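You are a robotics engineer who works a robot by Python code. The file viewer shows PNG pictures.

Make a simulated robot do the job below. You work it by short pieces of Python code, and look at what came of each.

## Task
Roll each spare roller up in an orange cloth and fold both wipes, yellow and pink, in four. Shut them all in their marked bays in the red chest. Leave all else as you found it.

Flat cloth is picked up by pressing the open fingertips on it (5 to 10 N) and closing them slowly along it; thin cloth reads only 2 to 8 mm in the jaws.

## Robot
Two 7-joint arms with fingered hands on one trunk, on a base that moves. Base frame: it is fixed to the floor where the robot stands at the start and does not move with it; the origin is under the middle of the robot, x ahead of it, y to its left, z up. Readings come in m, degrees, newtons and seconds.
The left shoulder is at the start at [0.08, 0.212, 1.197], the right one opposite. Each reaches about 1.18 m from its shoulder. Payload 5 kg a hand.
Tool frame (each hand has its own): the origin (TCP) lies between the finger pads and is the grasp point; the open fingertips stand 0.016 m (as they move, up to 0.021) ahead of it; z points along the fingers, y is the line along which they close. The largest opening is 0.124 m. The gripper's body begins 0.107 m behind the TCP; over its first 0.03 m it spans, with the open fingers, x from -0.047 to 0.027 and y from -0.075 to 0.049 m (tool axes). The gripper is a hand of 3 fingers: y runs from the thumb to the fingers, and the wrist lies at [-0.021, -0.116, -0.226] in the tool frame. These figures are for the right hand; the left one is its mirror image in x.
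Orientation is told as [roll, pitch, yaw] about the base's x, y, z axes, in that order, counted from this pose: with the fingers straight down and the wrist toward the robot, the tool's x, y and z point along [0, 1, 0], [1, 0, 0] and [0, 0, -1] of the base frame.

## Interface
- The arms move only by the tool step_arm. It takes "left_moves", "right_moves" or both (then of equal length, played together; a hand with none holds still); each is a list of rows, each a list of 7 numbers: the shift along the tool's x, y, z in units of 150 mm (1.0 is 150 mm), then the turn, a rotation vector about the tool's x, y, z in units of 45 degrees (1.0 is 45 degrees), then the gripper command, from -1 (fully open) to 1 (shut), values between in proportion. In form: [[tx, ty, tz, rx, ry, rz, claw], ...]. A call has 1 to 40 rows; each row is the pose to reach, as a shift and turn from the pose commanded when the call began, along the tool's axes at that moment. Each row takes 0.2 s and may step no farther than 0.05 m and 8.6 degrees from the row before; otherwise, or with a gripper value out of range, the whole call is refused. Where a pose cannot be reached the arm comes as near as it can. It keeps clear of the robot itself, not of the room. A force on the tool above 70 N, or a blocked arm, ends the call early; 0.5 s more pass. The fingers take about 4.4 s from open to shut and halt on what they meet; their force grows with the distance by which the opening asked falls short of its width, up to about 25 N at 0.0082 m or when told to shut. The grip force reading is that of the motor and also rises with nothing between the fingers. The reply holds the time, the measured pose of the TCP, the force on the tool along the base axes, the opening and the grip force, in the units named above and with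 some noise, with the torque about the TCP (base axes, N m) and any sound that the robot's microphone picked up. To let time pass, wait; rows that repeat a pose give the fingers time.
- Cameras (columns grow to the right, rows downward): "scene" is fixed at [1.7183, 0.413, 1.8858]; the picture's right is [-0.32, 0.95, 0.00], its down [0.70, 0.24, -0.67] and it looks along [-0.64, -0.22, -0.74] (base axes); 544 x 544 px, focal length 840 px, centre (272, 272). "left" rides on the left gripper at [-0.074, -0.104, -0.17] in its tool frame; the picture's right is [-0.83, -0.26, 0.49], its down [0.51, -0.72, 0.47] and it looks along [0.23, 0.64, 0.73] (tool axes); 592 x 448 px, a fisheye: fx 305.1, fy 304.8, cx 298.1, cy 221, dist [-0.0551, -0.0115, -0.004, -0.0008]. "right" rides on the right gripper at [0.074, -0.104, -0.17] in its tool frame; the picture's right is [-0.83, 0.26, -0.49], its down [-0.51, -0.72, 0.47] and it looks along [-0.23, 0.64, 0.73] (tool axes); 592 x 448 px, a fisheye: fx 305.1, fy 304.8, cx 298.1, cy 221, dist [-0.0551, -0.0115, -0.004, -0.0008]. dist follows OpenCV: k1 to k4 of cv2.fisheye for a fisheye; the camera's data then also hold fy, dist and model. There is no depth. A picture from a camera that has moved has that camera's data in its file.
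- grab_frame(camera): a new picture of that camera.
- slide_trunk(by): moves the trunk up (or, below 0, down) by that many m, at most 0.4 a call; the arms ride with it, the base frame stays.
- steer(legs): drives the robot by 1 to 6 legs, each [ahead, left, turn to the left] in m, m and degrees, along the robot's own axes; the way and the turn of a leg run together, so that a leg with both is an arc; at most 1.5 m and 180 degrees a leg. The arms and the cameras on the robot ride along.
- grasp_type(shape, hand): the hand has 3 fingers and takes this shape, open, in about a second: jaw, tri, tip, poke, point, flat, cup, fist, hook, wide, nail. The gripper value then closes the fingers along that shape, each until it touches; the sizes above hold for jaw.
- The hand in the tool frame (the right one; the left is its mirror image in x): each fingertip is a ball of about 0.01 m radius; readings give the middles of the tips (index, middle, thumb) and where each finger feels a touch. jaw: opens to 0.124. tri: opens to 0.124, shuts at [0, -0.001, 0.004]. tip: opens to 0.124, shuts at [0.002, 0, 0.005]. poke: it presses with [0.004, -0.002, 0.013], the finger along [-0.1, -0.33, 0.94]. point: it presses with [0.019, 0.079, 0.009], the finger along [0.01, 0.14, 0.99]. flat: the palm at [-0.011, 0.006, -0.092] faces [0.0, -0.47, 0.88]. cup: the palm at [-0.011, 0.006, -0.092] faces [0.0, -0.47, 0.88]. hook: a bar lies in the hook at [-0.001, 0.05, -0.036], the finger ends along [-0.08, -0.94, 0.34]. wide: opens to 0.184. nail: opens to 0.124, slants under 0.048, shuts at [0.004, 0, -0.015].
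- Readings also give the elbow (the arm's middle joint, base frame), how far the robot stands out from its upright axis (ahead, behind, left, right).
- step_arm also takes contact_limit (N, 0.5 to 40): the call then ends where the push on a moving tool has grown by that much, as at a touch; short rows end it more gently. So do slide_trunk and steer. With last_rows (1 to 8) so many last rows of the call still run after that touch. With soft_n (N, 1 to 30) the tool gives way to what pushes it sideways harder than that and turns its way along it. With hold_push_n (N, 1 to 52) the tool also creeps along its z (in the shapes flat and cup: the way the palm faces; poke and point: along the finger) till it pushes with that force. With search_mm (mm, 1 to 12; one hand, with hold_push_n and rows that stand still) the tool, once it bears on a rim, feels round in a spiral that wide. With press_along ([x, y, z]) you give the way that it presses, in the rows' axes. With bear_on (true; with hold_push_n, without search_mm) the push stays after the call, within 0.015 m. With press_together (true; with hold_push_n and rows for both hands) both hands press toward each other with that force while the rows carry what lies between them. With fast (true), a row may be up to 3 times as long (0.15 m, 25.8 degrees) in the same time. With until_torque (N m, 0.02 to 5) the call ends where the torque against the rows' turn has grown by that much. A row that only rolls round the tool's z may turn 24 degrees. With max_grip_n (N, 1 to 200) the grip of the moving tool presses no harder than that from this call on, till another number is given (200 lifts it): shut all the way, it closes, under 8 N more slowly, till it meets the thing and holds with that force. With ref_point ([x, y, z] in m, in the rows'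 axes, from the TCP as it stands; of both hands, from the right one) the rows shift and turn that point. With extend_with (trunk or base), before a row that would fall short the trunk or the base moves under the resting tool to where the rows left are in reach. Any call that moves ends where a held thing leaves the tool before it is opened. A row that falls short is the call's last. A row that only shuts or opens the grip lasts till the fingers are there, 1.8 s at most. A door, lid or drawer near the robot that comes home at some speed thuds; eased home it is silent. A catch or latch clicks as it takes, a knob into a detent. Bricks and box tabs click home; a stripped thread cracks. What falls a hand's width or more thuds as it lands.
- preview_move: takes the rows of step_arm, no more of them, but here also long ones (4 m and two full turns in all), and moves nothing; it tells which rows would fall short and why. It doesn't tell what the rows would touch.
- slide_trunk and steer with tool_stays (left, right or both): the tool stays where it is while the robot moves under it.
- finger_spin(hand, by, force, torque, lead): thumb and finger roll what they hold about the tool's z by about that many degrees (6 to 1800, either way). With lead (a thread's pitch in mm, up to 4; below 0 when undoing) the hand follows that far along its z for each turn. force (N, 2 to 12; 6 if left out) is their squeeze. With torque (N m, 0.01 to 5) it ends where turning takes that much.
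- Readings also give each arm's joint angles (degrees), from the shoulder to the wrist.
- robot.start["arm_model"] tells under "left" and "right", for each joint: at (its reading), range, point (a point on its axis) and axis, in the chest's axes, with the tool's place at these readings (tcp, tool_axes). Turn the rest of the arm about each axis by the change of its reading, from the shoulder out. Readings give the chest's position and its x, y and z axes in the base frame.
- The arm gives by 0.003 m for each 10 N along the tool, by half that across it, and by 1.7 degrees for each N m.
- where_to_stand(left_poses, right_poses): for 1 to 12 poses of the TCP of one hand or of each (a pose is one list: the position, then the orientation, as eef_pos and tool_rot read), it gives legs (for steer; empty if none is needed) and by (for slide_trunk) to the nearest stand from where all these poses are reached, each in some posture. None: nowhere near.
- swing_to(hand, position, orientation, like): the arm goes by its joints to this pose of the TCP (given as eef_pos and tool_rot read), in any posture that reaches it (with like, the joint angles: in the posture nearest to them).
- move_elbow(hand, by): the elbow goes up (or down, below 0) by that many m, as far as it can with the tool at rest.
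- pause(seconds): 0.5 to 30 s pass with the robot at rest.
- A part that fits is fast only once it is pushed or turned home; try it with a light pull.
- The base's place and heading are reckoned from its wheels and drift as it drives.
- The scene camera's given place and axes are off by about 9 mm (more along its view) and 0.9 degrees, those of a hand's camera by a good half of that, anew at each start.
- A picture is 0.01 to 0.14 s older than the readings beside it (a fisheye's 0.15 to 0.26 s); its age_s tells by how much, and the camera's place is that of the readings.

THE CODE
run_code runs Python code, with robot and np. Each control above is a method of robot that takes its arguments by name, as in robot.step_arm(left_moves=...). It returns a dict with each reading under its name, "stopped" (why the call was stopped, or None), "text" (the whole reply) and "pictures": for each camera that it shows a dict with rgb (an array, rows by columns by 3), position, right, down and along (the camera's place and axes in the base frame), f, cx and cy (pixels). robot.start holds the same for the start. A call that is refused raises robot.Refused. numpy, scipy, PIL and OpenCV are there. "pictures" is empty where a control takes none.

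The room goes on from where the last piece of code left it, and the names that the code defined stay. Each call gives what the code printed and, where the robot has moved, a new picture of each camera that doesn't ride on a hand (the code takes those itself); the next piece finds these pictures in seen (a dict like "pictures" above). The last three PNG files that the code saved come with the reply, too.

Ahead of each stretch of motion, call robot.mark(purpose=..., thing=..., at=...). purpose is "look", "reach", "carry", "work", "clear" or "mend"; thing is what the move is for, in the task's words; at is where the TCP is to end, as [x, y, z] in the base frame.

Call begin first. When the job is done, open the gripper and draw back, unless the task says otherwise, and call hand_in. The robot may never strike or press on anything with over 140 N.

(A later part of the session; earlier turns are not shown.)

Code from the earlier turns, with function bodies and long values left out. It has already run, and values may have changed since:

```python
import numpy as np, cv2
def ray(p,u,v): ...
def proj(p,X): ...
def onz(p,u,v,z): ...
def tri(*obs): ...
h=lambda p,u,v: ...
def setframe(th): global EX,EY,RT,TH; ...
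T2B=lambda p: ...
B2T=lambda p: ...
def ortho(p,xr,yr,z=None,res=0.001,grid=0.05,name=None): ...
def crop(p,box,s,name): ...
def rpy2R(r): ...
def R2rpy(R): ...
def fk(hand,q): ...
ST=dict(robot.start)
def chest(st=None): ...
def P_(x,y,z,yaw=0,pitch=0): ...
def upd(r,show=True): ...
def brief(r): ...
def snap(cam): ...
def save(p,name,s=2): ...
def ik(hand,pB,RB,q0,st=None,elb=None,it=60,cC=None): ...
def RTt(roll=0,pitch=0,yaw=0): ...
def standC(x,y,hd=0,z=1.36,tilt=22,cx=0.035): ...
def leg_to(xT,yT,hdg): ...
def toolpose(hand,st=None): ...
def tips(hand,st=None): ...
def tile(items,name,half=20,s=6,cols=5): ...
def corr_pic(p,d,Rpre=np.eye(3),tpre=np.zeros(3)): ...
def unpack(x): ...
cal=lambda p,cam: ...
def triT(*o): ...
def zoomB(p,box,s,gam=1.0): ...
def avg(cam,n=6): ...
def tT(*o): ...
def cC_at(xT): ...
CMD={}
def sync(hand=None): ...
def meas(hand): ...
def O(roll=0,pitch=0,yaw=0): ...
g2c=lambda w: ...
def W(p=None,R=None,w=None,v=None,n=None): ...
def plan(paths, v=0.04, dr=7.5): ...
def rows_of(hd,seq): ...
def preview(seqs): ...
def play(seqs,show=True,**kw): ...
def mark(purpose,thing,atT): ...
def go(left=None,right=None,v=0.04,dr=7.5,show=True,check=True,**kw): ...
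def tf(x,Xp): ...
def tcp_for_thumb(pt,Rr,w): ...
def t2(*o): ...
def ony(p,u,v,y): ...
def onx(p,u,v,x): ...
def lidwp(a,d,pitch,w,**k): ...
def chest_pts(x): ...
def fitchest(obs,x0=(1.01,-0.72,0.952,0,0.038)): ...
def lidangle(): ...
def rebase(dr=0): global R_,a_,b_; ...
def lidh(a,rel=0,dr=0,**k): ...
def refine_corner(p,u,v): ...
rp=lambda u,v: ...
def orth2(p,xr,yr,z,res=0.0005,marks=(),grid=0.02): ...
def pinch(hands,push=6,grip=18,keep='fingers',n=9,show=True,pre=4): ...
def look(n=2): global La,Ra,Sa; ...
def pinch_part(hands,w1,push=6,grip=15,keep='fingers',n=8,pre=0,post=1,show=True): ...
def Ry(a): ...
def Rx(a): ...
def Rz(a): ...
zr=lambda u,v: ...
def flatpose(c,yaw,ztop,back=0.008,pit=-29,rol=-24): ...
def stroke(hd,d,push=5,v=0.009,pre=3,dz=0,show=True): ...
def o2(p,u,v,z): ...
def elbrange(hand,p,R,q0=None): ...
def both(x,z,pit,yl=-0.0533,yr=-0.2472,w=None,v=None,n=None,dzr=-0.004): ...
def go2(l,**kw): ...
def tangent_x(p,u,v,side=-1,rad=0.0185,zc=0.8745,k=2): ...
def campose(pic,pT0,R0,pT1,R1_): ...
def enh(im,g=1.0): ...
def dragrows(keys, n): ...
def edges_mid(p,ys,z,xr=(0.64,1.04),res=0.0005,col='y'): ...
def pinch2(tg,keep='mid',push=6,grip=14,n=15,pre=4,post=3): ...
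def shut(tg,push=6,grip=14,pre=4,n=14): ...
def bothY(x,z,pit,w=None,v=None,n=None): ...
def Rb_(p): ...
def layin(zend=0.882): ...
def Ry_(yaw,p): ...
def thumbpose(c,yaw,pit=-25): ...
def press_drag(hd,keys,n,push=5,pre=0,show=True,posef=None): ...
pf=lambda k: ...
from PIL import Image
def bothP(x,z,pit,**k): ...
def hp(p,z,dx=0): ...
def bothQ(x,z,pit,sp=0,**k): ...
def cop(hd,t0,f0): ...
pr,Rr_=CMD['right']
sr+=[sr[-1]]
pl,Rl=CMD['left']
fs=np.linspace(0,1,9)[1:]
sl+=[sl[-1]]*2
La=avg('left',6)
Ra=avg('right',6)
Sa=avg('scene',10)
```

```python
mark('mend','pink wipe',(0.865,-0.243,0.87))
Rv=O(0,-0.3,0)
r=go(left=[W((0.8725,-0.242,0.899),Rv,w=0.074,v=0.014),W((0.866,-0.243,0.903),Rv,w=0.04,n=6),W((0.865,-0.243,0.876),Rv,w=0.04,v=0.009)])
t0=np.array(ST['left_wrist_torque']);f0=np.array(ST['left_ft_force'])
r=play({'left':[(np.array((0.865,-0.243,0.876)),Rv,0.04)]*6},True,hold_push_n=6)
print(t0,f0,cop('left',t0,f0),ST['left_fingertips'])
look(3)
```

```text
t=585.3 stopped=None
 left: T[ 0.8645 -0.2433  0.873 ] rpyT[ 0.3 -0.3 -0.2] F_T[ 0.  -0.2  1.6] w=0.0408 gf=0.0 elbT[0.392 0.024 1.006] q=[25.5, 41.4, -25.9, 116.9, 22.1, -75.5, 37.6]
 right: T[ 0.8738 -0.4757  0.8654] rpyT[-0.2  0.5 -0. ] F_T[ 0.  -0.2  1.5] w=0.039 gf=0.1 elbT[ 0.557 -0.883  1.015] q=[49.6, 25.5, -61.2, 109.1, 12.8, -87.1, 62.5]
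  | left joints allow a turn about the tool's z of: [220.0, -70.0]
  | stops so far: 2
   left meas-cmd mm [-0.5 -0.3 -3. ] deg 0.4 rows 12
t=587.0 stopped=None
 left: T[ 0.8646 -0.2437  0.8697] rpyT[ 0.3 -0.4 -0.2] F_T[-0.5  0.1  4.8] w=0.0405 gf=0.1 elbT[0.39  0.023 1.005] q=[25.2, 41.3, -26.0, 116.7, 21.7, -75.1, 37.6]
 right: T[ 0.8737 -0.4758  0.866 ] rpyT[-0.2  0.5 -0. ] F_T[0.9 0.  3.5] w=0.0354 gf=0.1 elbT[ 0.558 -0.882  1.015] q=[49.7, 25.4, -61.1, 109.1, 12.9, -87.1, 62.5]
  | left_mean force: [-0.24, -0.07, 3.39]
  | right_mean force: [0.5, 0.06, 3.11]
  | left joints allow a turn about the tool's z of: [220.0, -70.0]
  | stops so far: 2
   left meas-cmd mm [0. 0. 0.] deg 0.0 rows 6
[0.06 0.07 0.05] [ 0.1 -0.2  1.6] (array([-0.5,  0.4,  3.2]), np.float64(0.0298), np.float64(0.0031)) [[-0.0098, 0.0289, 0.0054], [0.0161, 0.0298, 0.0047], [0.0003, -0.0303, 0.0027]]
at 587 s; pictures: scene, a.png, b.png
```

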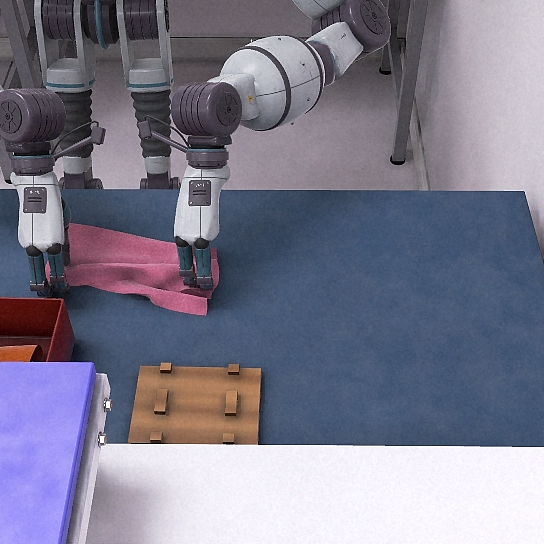

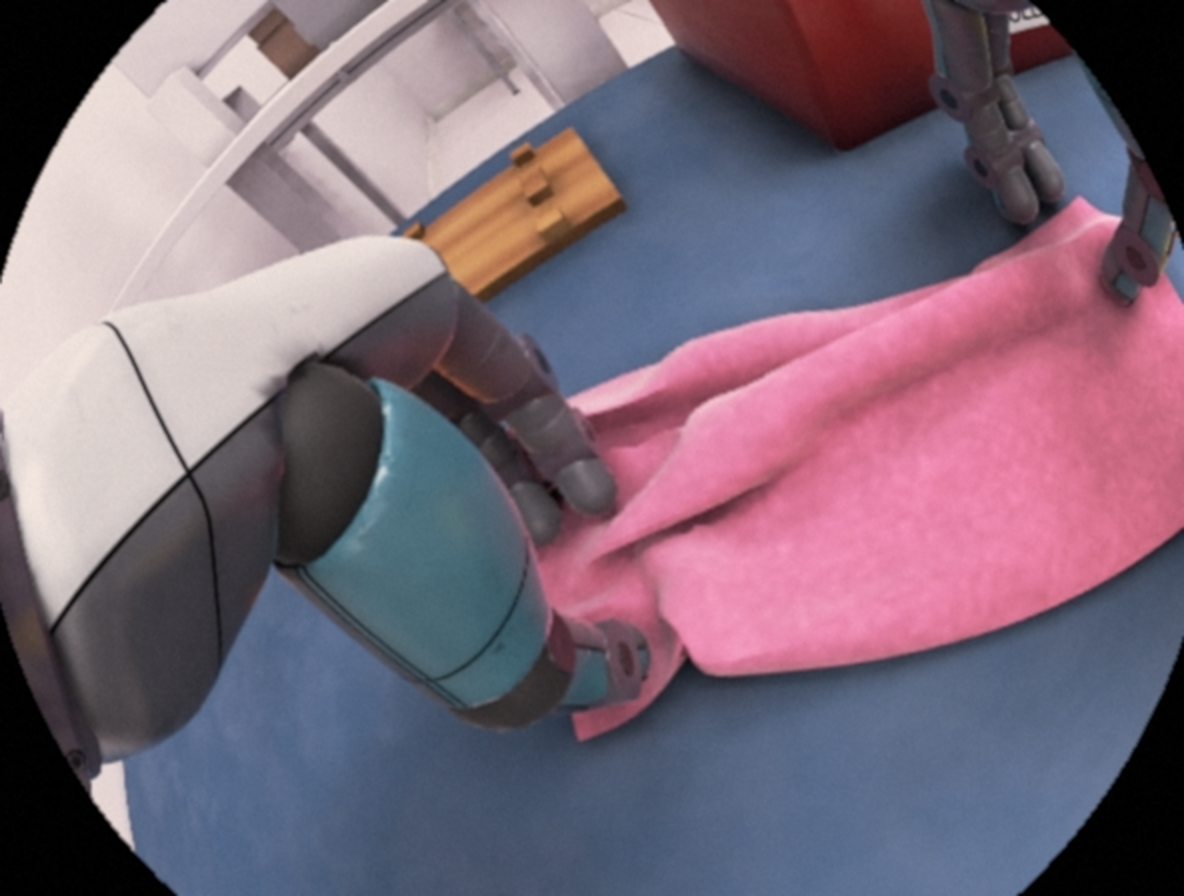

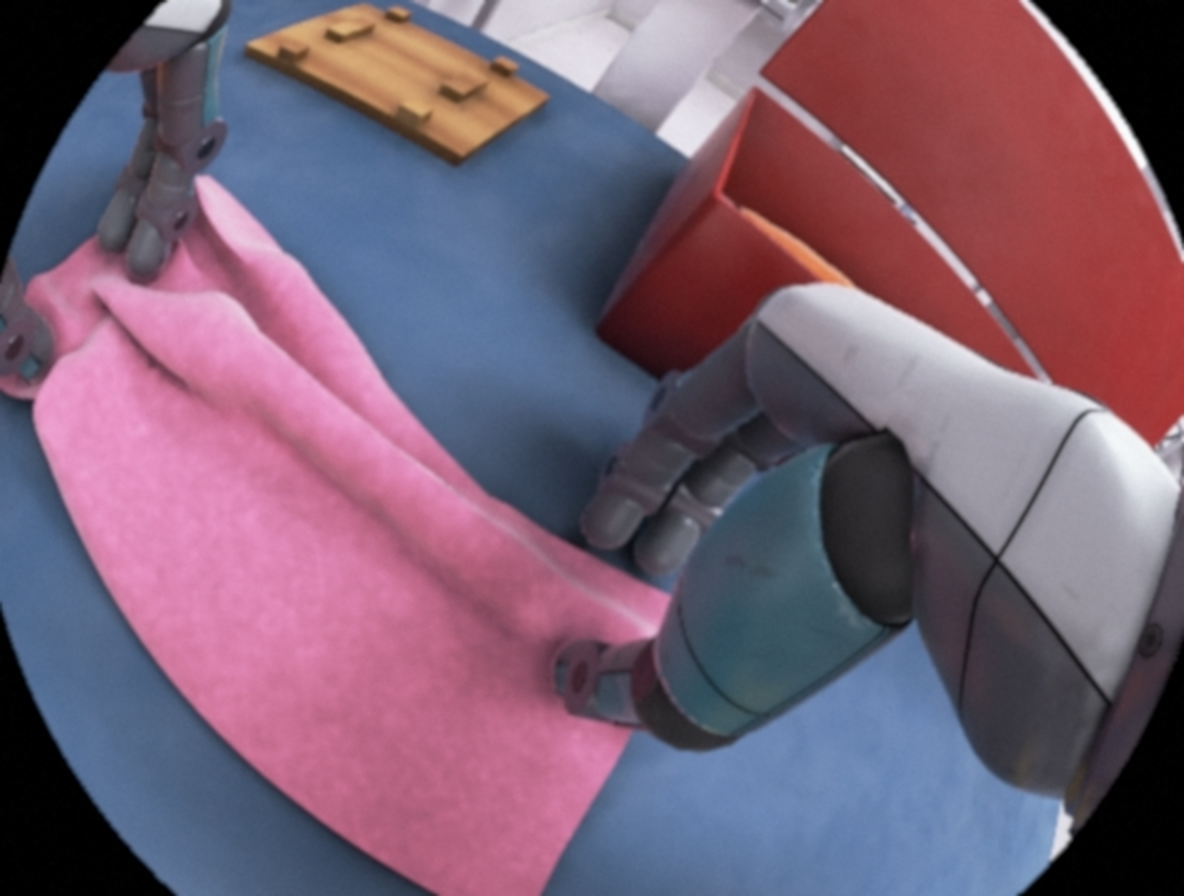

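```python
La=avg('left',6);Ra=avg('right',6);Sa=avg('scene',10)
Image.fromarray(enh(orth2(Sa,(0.74,0.98),(-0.54,-0.16),0.858,res=0.0004))).save('c.png')
Image.fromarray(enh(orth2(La,(0.74,0.98),(-0.54,-0.16),0.858,res=0.0004))).save('a.png')
Image.fromarray(enh(zoomB(Ra,(0,60,200,240),6))).save('b.png')
```

```text
at 587 s; pictures: c.png, a.png, b.png
```

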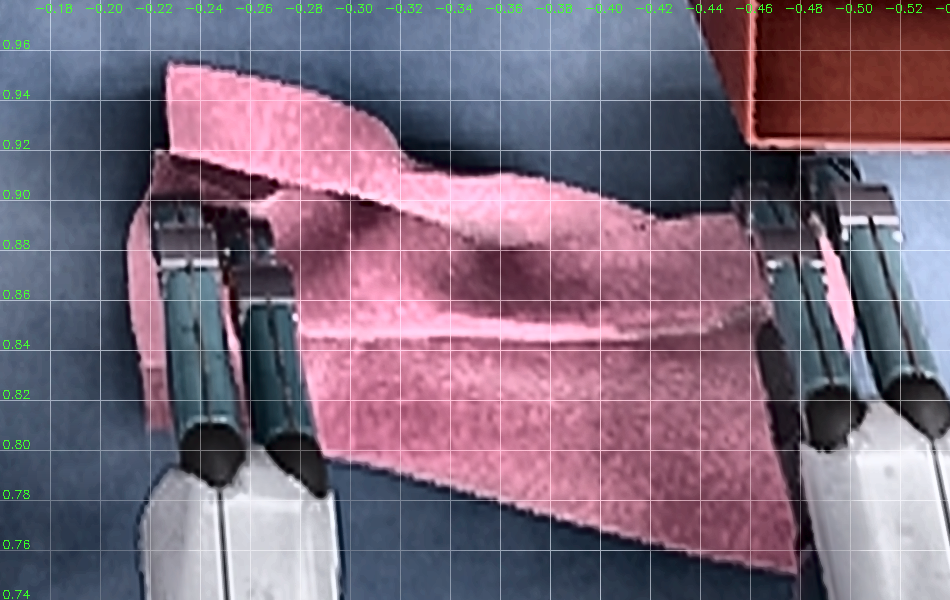

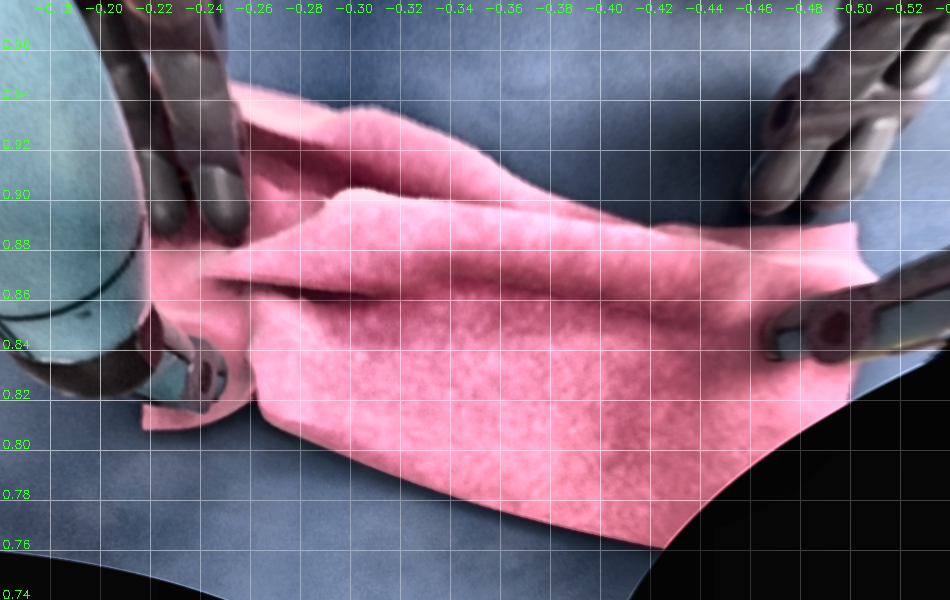

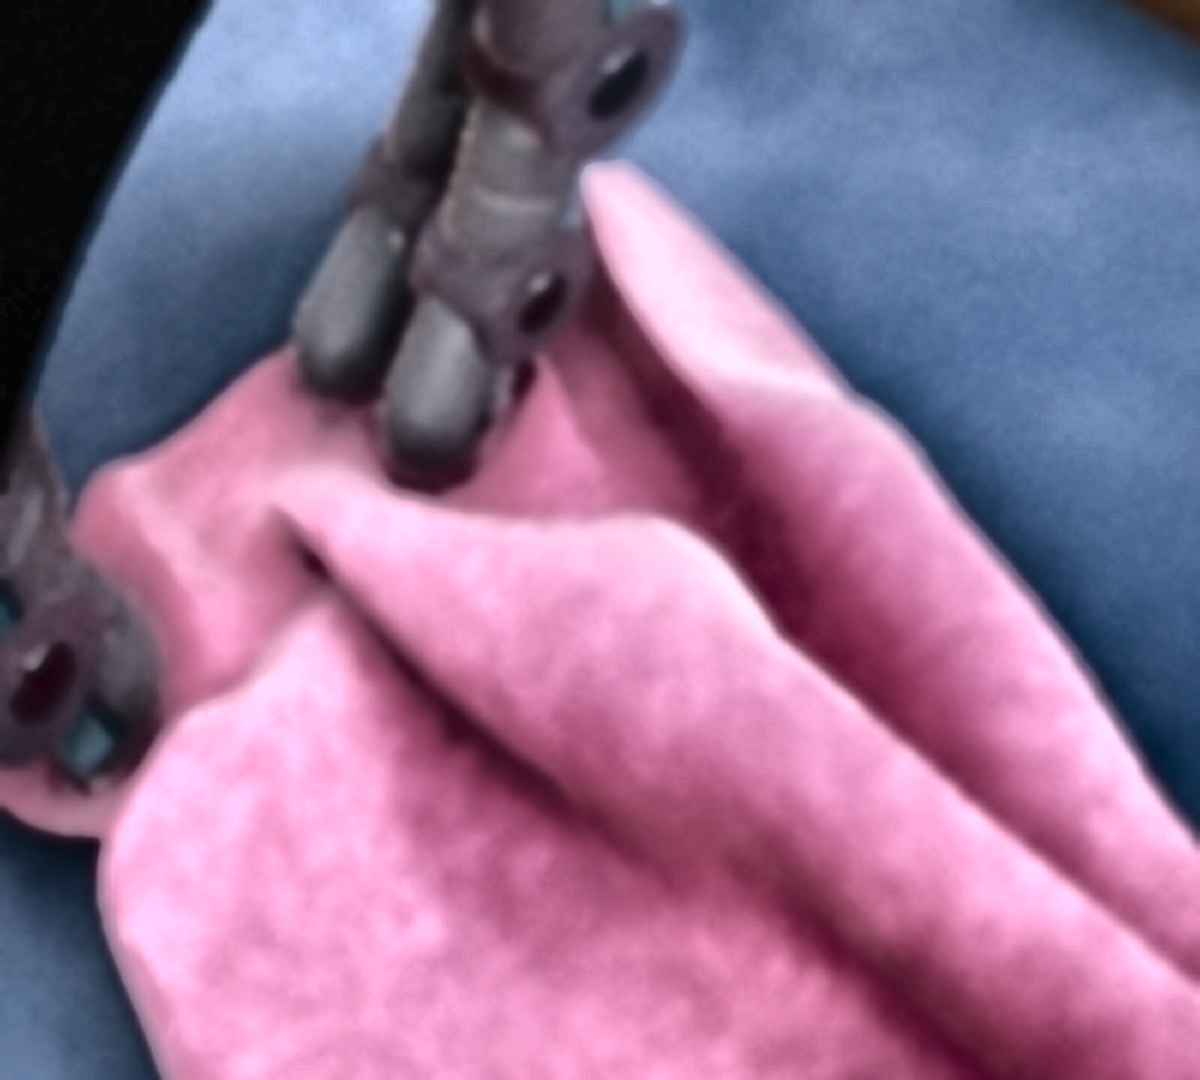

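```python
sync()
pl,Rl=CMD['left'];pr,Rr_=CMD['right']
def Ryaw(yaw,pitch=0.3): return Rz(yaw)@O(0,pitch,0)
mark('reach','pink wipe',(0.835,-0.365,0.925))
r=go(left=[W(pl+[0,0,0.03],Rl,v=0.015),W((0.83,-0.19,0.945),O(0,0,0),v=0.03),W((0.77,-0.07,0.965),O(0,0,0),v=0.03)],
     right=[W(pr+[0,0,0.03],Rr_,v=0.015),W((0.855,-0.44,0.93),Ryaw(25),w=0.055,v=0.03),W((0.835,-0.365,0.935),Ryaw(78),w=0.08,v=0.03)])
La=avg('left',4);Ra=avg('right',6);Sa=avg('scene',10)
Image.fromarray(enh(orth2(Sa,(0.72,0.98),(-0.54,-0.16),0.858,res=0.0004))).save('c.png')
Image.fromarray(enh(orth2(La,(0.72,0.98),(-0.54,-0.16),0.858,res=0.0004))).save('a.png')
Image.fromarray(enh(orth2(Ra,(0.72,0.98),(-0.54,-0.16),0.853,res=0.0004))).save('b.png')
```

```text
t=590.3 stopped=None
 left: T[ 0.7708 -0.0698  0.9628] rpyT[-0.3  0.1 -0.2] F_T[ 0.1 -0.6  0.7] w=0.0399 gf=0.0 elbT[0.261 0.152 1.151] q=[-1.8, 64.3, 5.1, 126.6, 44.7, -65.2, 33.9]
 right: T[ 0.8357 -0.365   0.9344] rpyT[-0.3 -0.  77.9] F_T[ 0.4 -0.2  0. ] w=0.0798 gf=0.1 elbT[ 0.642 -0.878  1.103] q=[65.9, 25.1, -68.9, 102.6, 64.9, -63.3, -10.6]
  | left joints allow a turn about the tool's z of: [210.0, -60.0]
  | right joints allow a turn about the tool's z of: [100.0, -170.0]
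  | stops so far: 2
   left meas-cmd mm [ 0.8  0.2 -2.2] deg 0.4 rows 13
   right meas-cmd mm [ 0.7 -0.  -0.6] deg 0.4 rows 13
at 590 s; pictures: scene, c.png, a.png, b.png
```

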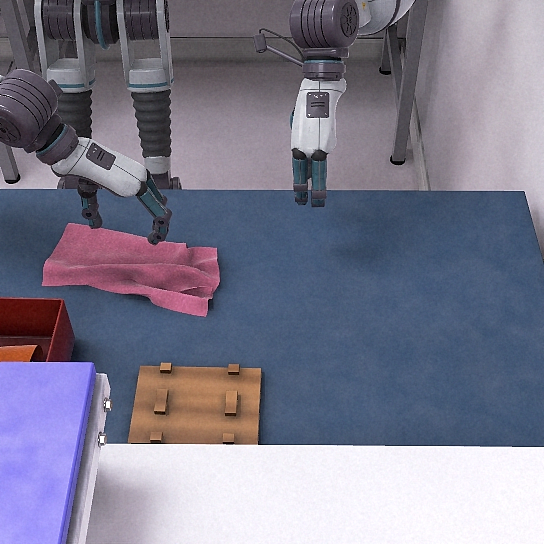

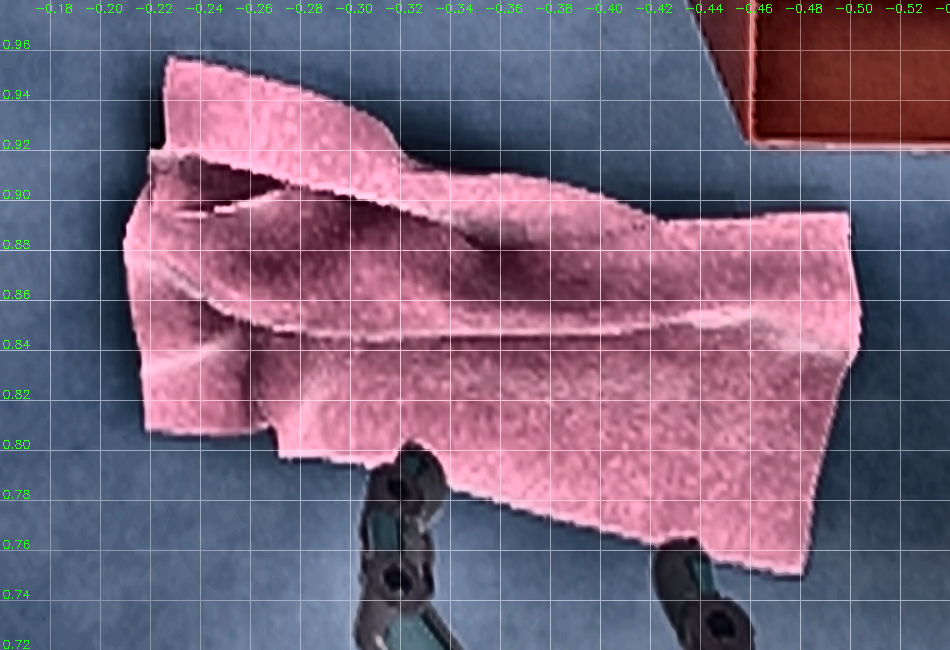

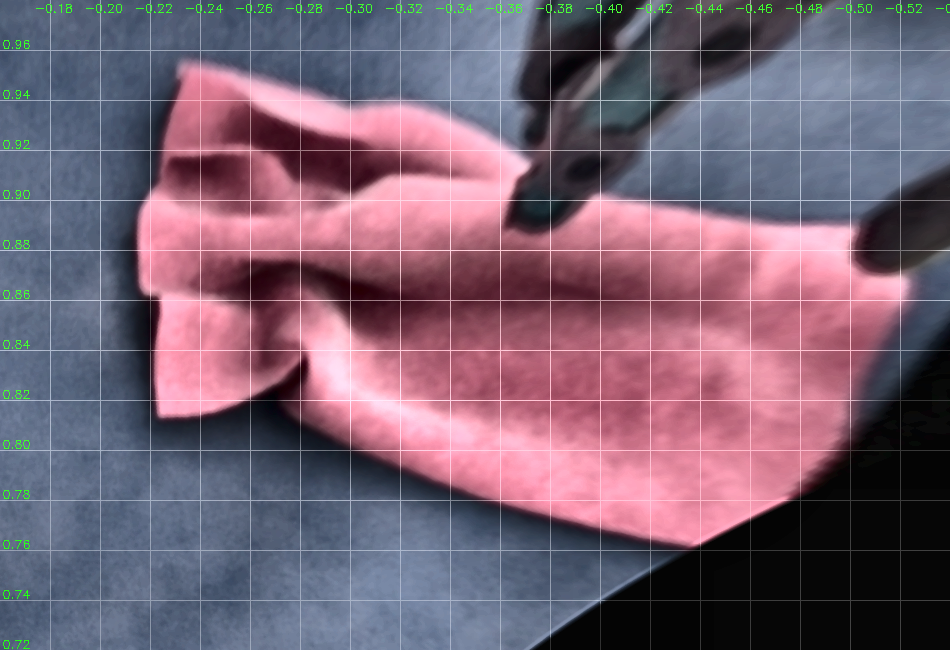

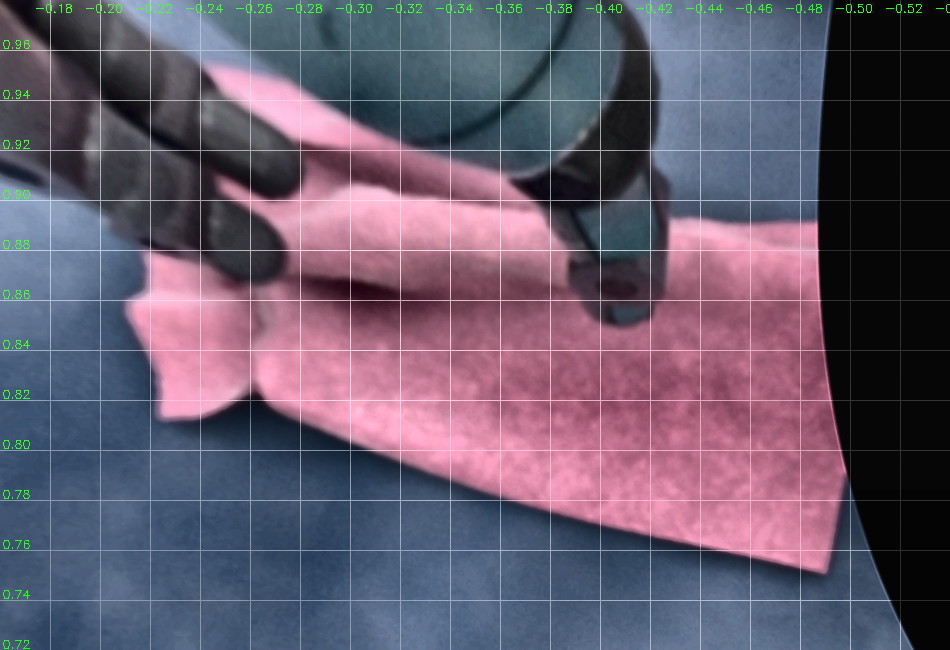

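```python
La=avg('left',10);Ra=avg('right',10)
uv=proj(La,T2B(np.array([[0.86,-0.3,0.86]])));print(uv)
u,v=uv[0].astype(int)
Image.fromarray(enh(zoomB(La,(max(0,u-130),max(0,v-110),min(592,u+110),min(448,v+110)),5))).save('a.png')
save(Ra,'b.png')
Image.fromarray(enh(zoomB(Sa,(30,205,235,325),6))).save('c.png')
```

```text
[[484.6672 138.8283]]
at 590 s; pictures: a.png, b.png, c.png
```

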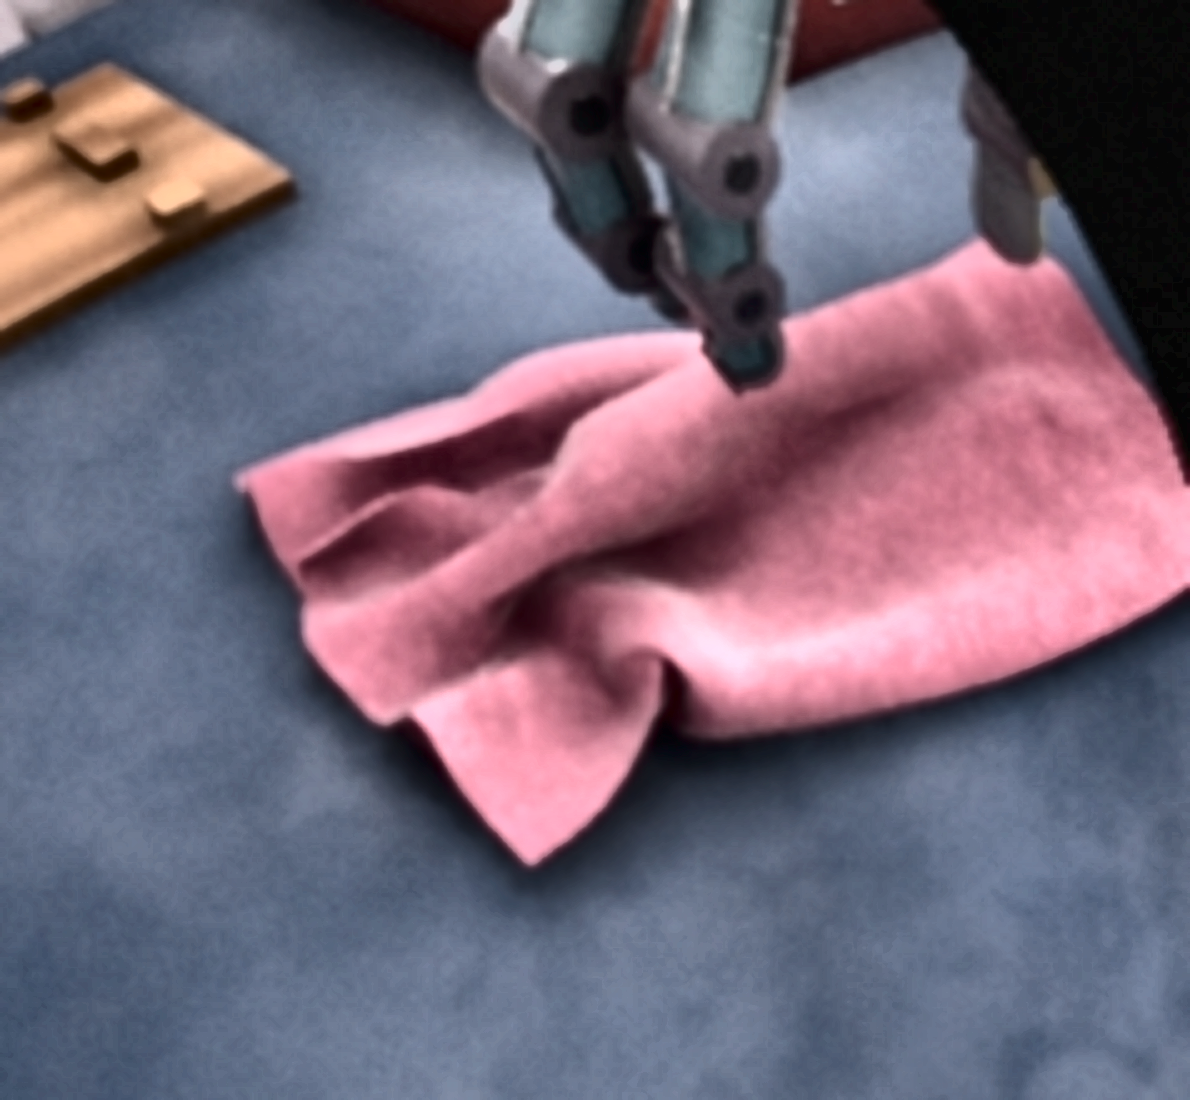

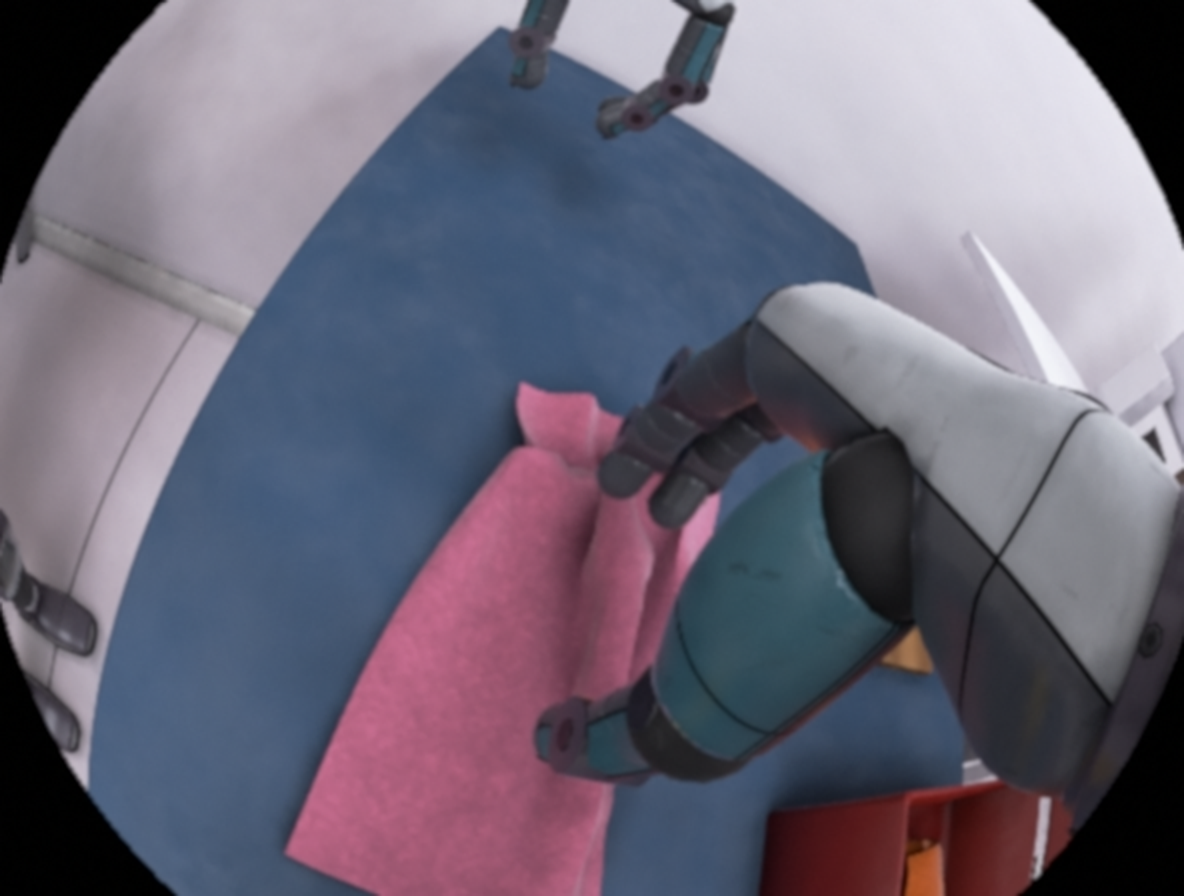

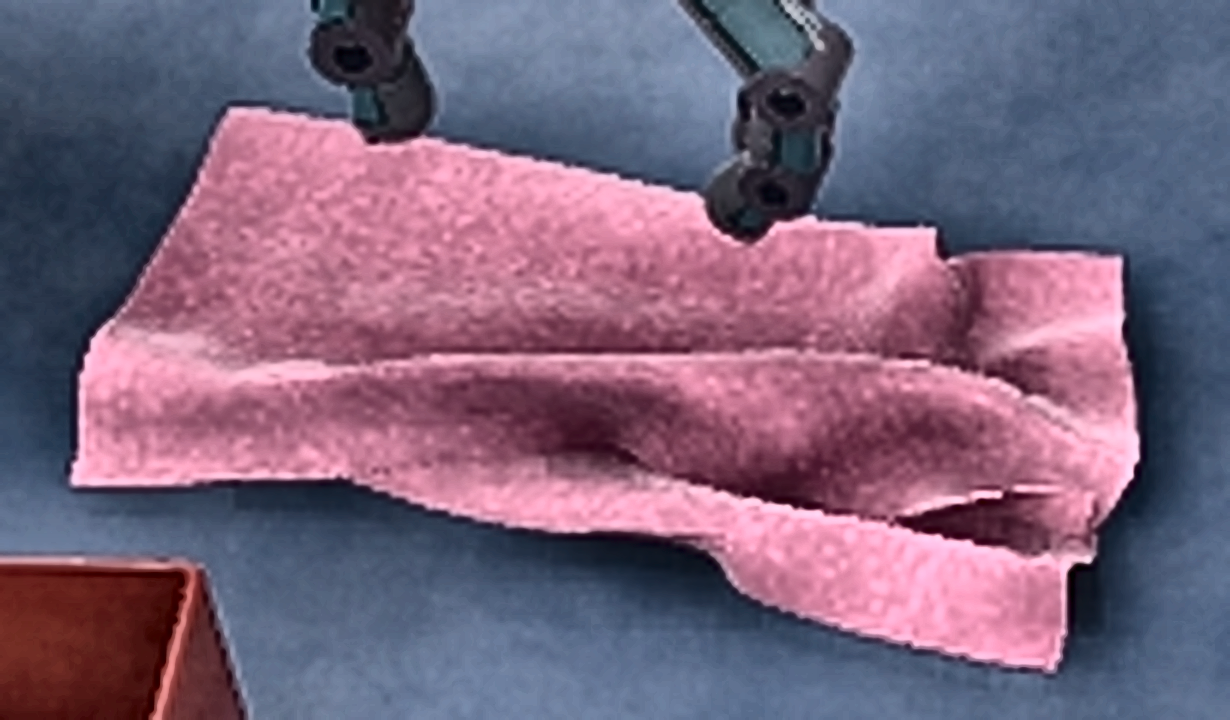

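```python
def iron(hd,th,yaw,w0,w1,z,pitch=-2.0,push=7,pre=5,step=0.005):
    d=np.array([np.cos(np.radians(yaw)),np.sin(np.radians(yaw)),0]);Rr=Ryaw(yaw,pitch)
    def tcp(w): return np.array([th[0],th[1],z])+d*(w/2+0.01)
    n=int(np.ceil((w1-w0)/step))
    return tcp(w0),Rr,[(tcp(w0),Rr,w0)]*pre+[(tcp(w),Rr,w) for w in np.linspace(w0,w1,n+1)[1:]]+[(tcp(w1),Rr,w1)]
sync()
p0,R0,seq=iron('right',(0.812,-0.338),78,0.014,0.10,0.872)
mark('mend','pink wipe',seq[-1][0])
r=go(right=[W(p0+[0.003,-0.008,0.035],R0,w=0.036,n=8),W(p0,R0,w=0.014,n=5)])
t0=np.array(ST['right_wrist_torque']);f0=np.array(ST['right_ft_force'])
r=play({'right':seq},True,hold_push_n=7)
print(cop('right',t0,f0))
def views(xr=(0.72,0.98),yr=(-0.54,-0.16)):
    global La,Ra,Sa
    La=avg('left',6);Ra=avg('right',4);Sa=avg('scene',10)
    Image.fromarray(enh(orth2(Sa,xr,yr,0.858,res=0.0004))).save('c.png')
    u,v=proj(La,T2B(np.array([[0.86,-0.3,0.86]])))[0].astype(int)
    Image.fromarray(enh(zoomB(La,(max(0,u-130),max(0,v-110),min(592,u+110),min(448,v+110)),5))).save('a.png')
    save(Ra,'b.png')
views()
```

```text
t=593.3 stopped=None
 left: T[ 0.7707 -0.0694  0.9627] rpyT[-0.3  0.1 -0.2] F_T[ 0.2 -0.4  0.6] w=0.0399 gf=0.1 elbT[0.261 0.152 1.151] q=[-1.7, 64.3, 5.0, 126.6, 44.6, -65.3, 33.9]
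 right: T[ 0.8151 -0.3212  0.8716] rpyT[ 0.2 -1.8 77.9] F_T[ 0.3 -0.2 -0.1] w=0.0147 gf=0.0 elbT[ 0.626 -0.847  1.066] q=[61.2, 21.3, -71.3, 99.0, 59.5, -58.2, -10.4]
  | right joints allow a turn about the tool's z of: [140.0, -170.0]
  | stops so far: 2
   right meas-cmd mm [-0.4  0.2 -0.4] deg 0.3 rows 13
t=598.7 stopped=None
 left: T[ 0.7702 -0.0697  0.9631] rpyT[-0.3  0.1 -0.2] F_T[ 0.1 -0.3  0.6] w=0.0399 gf=0.1 elbT[0.261 0.152 1.151] q=[-1.7, 64.3, 5.0, 126.6, 44.6, -65.3, 33.9]
 right: T[ 0.8239 -0.279   0.8648] rpyT[ 0.2 -1.4 77.7] F_T[ 0.  -1.7  6.9] w=0.1017 gf=8.6 elbT[ 0.638 -0.805  1.062] q=[61.7, 16.0, -71.9, 93.9, 58.0, -58.3, -10.0]
  | right joints allow a turn about the tool's z of: [140.0, -170.0]
  | stops so far: 2
   right meas-cmd mm [0. 0. 0.] deg 0.0 rows 24
(array([-0.2, -1.5,  7. ]), np.float64(-0.0116), np.float64(-0.0471))
at 599 s; pictures: scene, c.png, a.png, b.png
```

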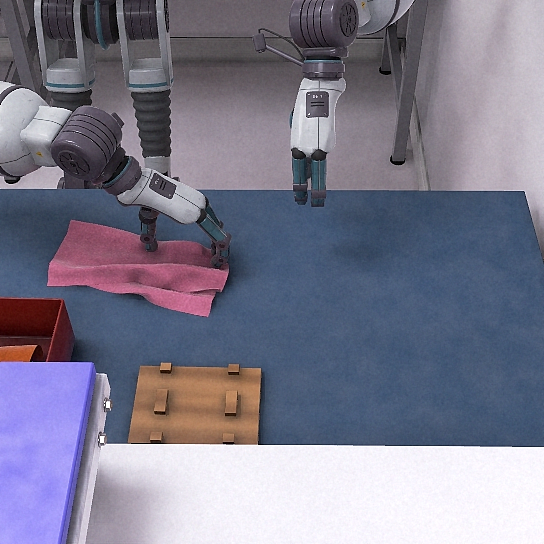

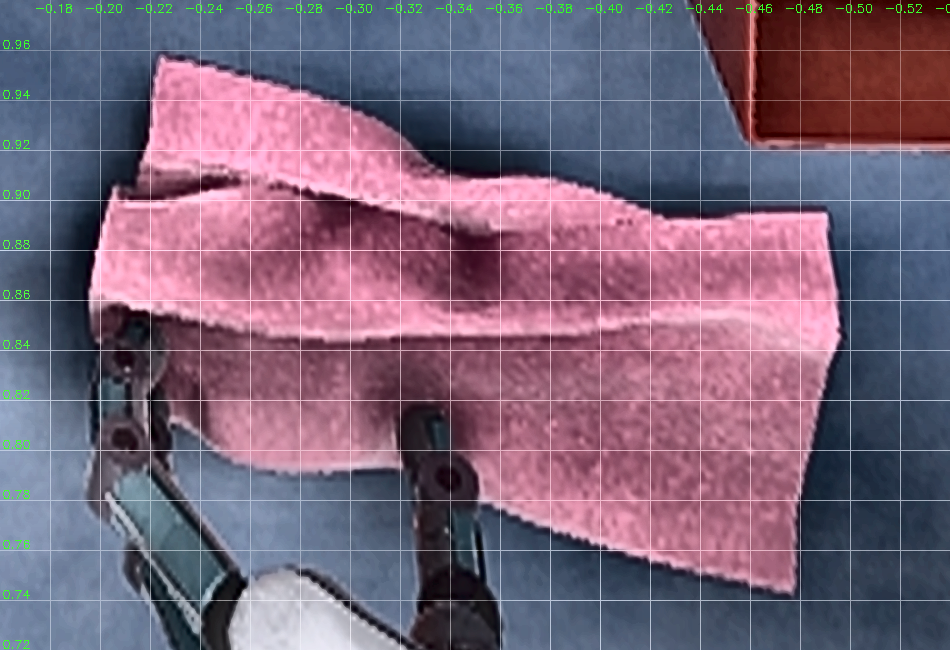

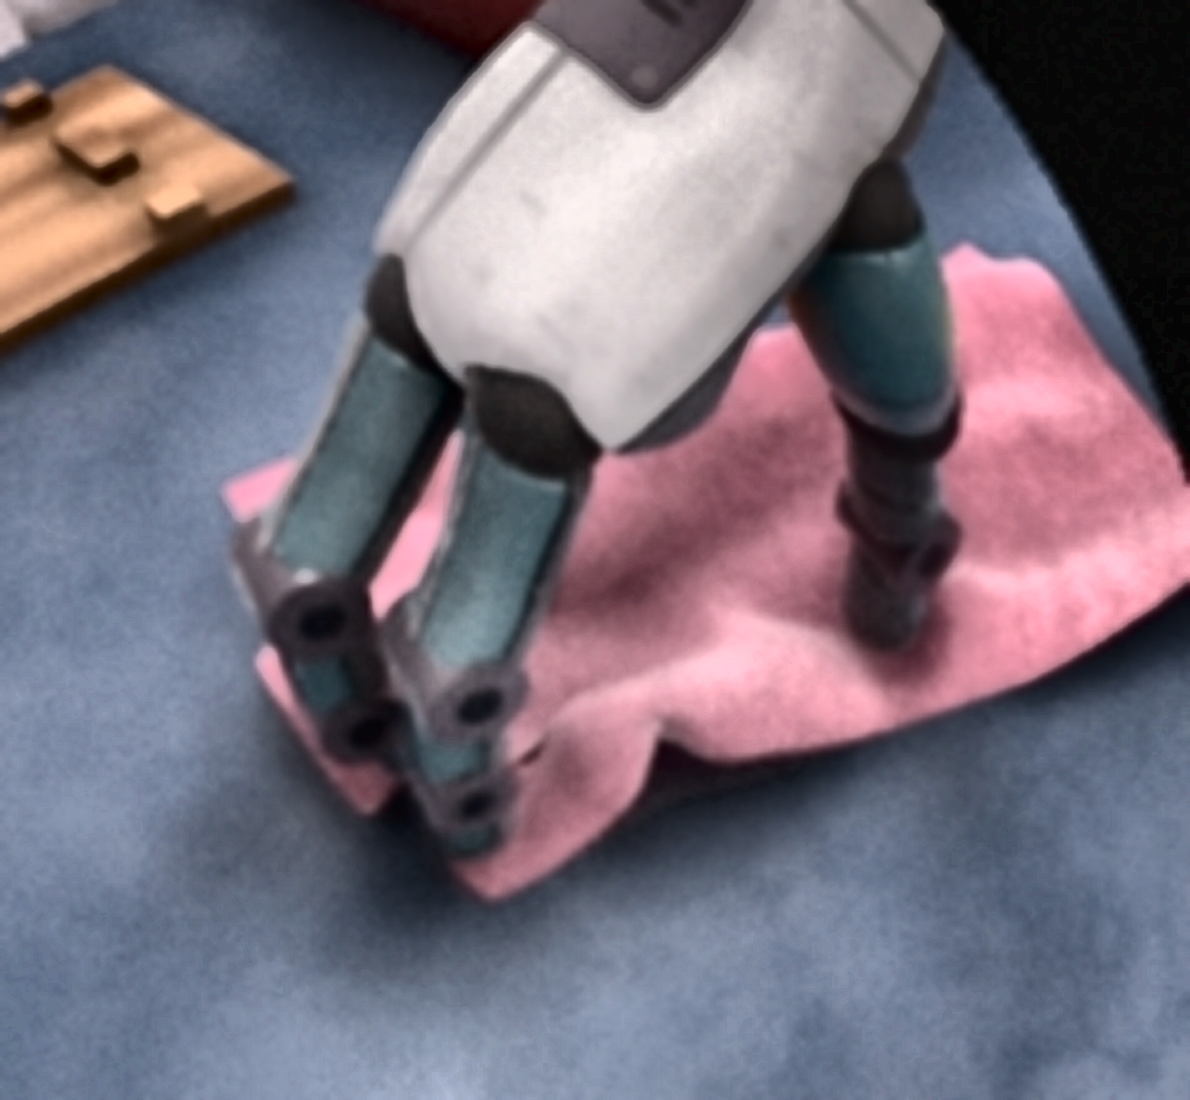

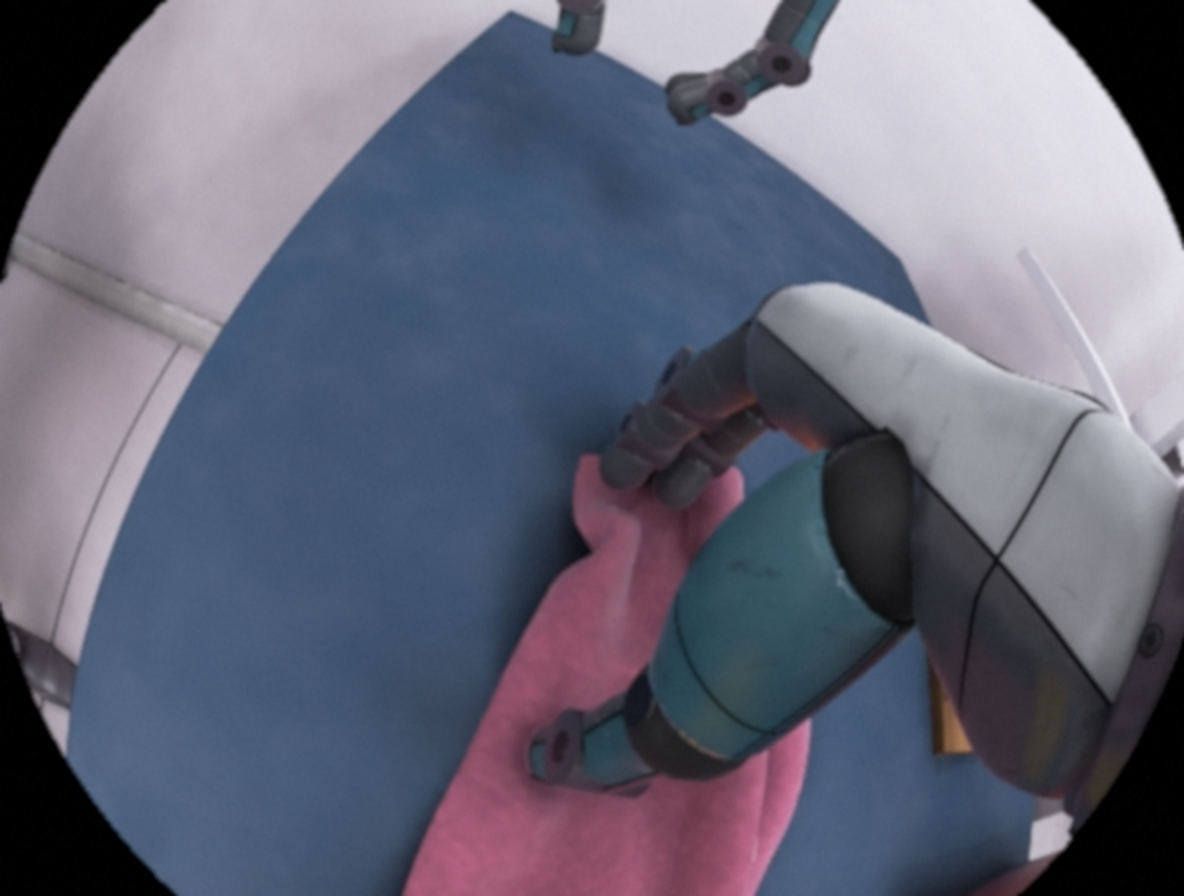

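```python
sync()
pr,Rr_=CMD['right']
p0,R0,seq=iron('right',(0.822,-0.275),0,0.014,0.118,0.873)
mark('mend','pink wipe',seq[-1][0])
r=go(right=[W(pr+[0,0,0.035],Rr_,w=0.095,v=0.015),W(p0+[-0.004,0,0.038],Ryaw(8,-2),w=0.035,n=11),W(p0,R0,w=0.014,n=5)])
t0=np.array(ST['right_wrist_torque']);f0=np.array(ST['right_ft_force'])
r=play({'right':seq},True,hold_push_n=7)
print(cop('right',t0,f0))
views((0.72,1.0))
```

```text
t=603.4 stopped=None
 left: T[ 0.7707 -0.0694  0.9629] rpyT[-0.3  0.1 -0.2] F_T[ 0.1 -0.3  0.6] w=0.0399 gf=0.0 elbT[0.261 0.151 1.151] q=[-1.7, 64.3, 5.0, 126.6, 44.6, -65.3, 33.9]
 right: T[ 0.8393 -0.2747  0.8695] rpyT[ 0.7 -1.9  0.3] F_T[-0.  -0.1  0. ] w=0.015 gf=8.5 elbT[ 0.57  -0.704  0.982] q=[48.7, 3.7, -65.8, 98.2, -0.3, -93.1, 65.9]
  | right joints allow a turn about the tool's z of: [60.0, -240.0]
  | stops so far: 2
   right meas-cmd mm [ 0.3  0.3 -3.5] deg 0.8 rows 19
t=609.5 stopped=None
 left: T[ 0.7706 -0.0694  0.9627] rpyT[-0.3  0.1 -0.2] F_T[-0.  -0.4  0.9] w=0.0399 gf=0.0 elbT[0.261 0.151 1.151] q=[-1.7, 64.3, 5.0, 126.6, 44.6, -65.3, 33.9]
 right: T[ 0.8907 -0.2742  0.8693] rpyT[ 0.7 -1.9  0.3] F_T[-0.1 -0.3 -0.3] w=0.1146 gf=0.0 elbT[ 0.586 -0.692  0.995] q=[51.0, 2.3, -63.1, 91.7, 1.3, -88.9, 63.2]
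  | right joints allow a turn about the tool's z of: [60.0, -230.0]
  | stops so far: 2
   right meas-cmd mm [0. 0. 0.] deg 0.0 rows 27
(array([-0.1, -0.2, -0.3]), np.float64(-0.022), np.float64(-0.0728))
at 610 s; pictures: scene, c.png, a.png, b.png
```

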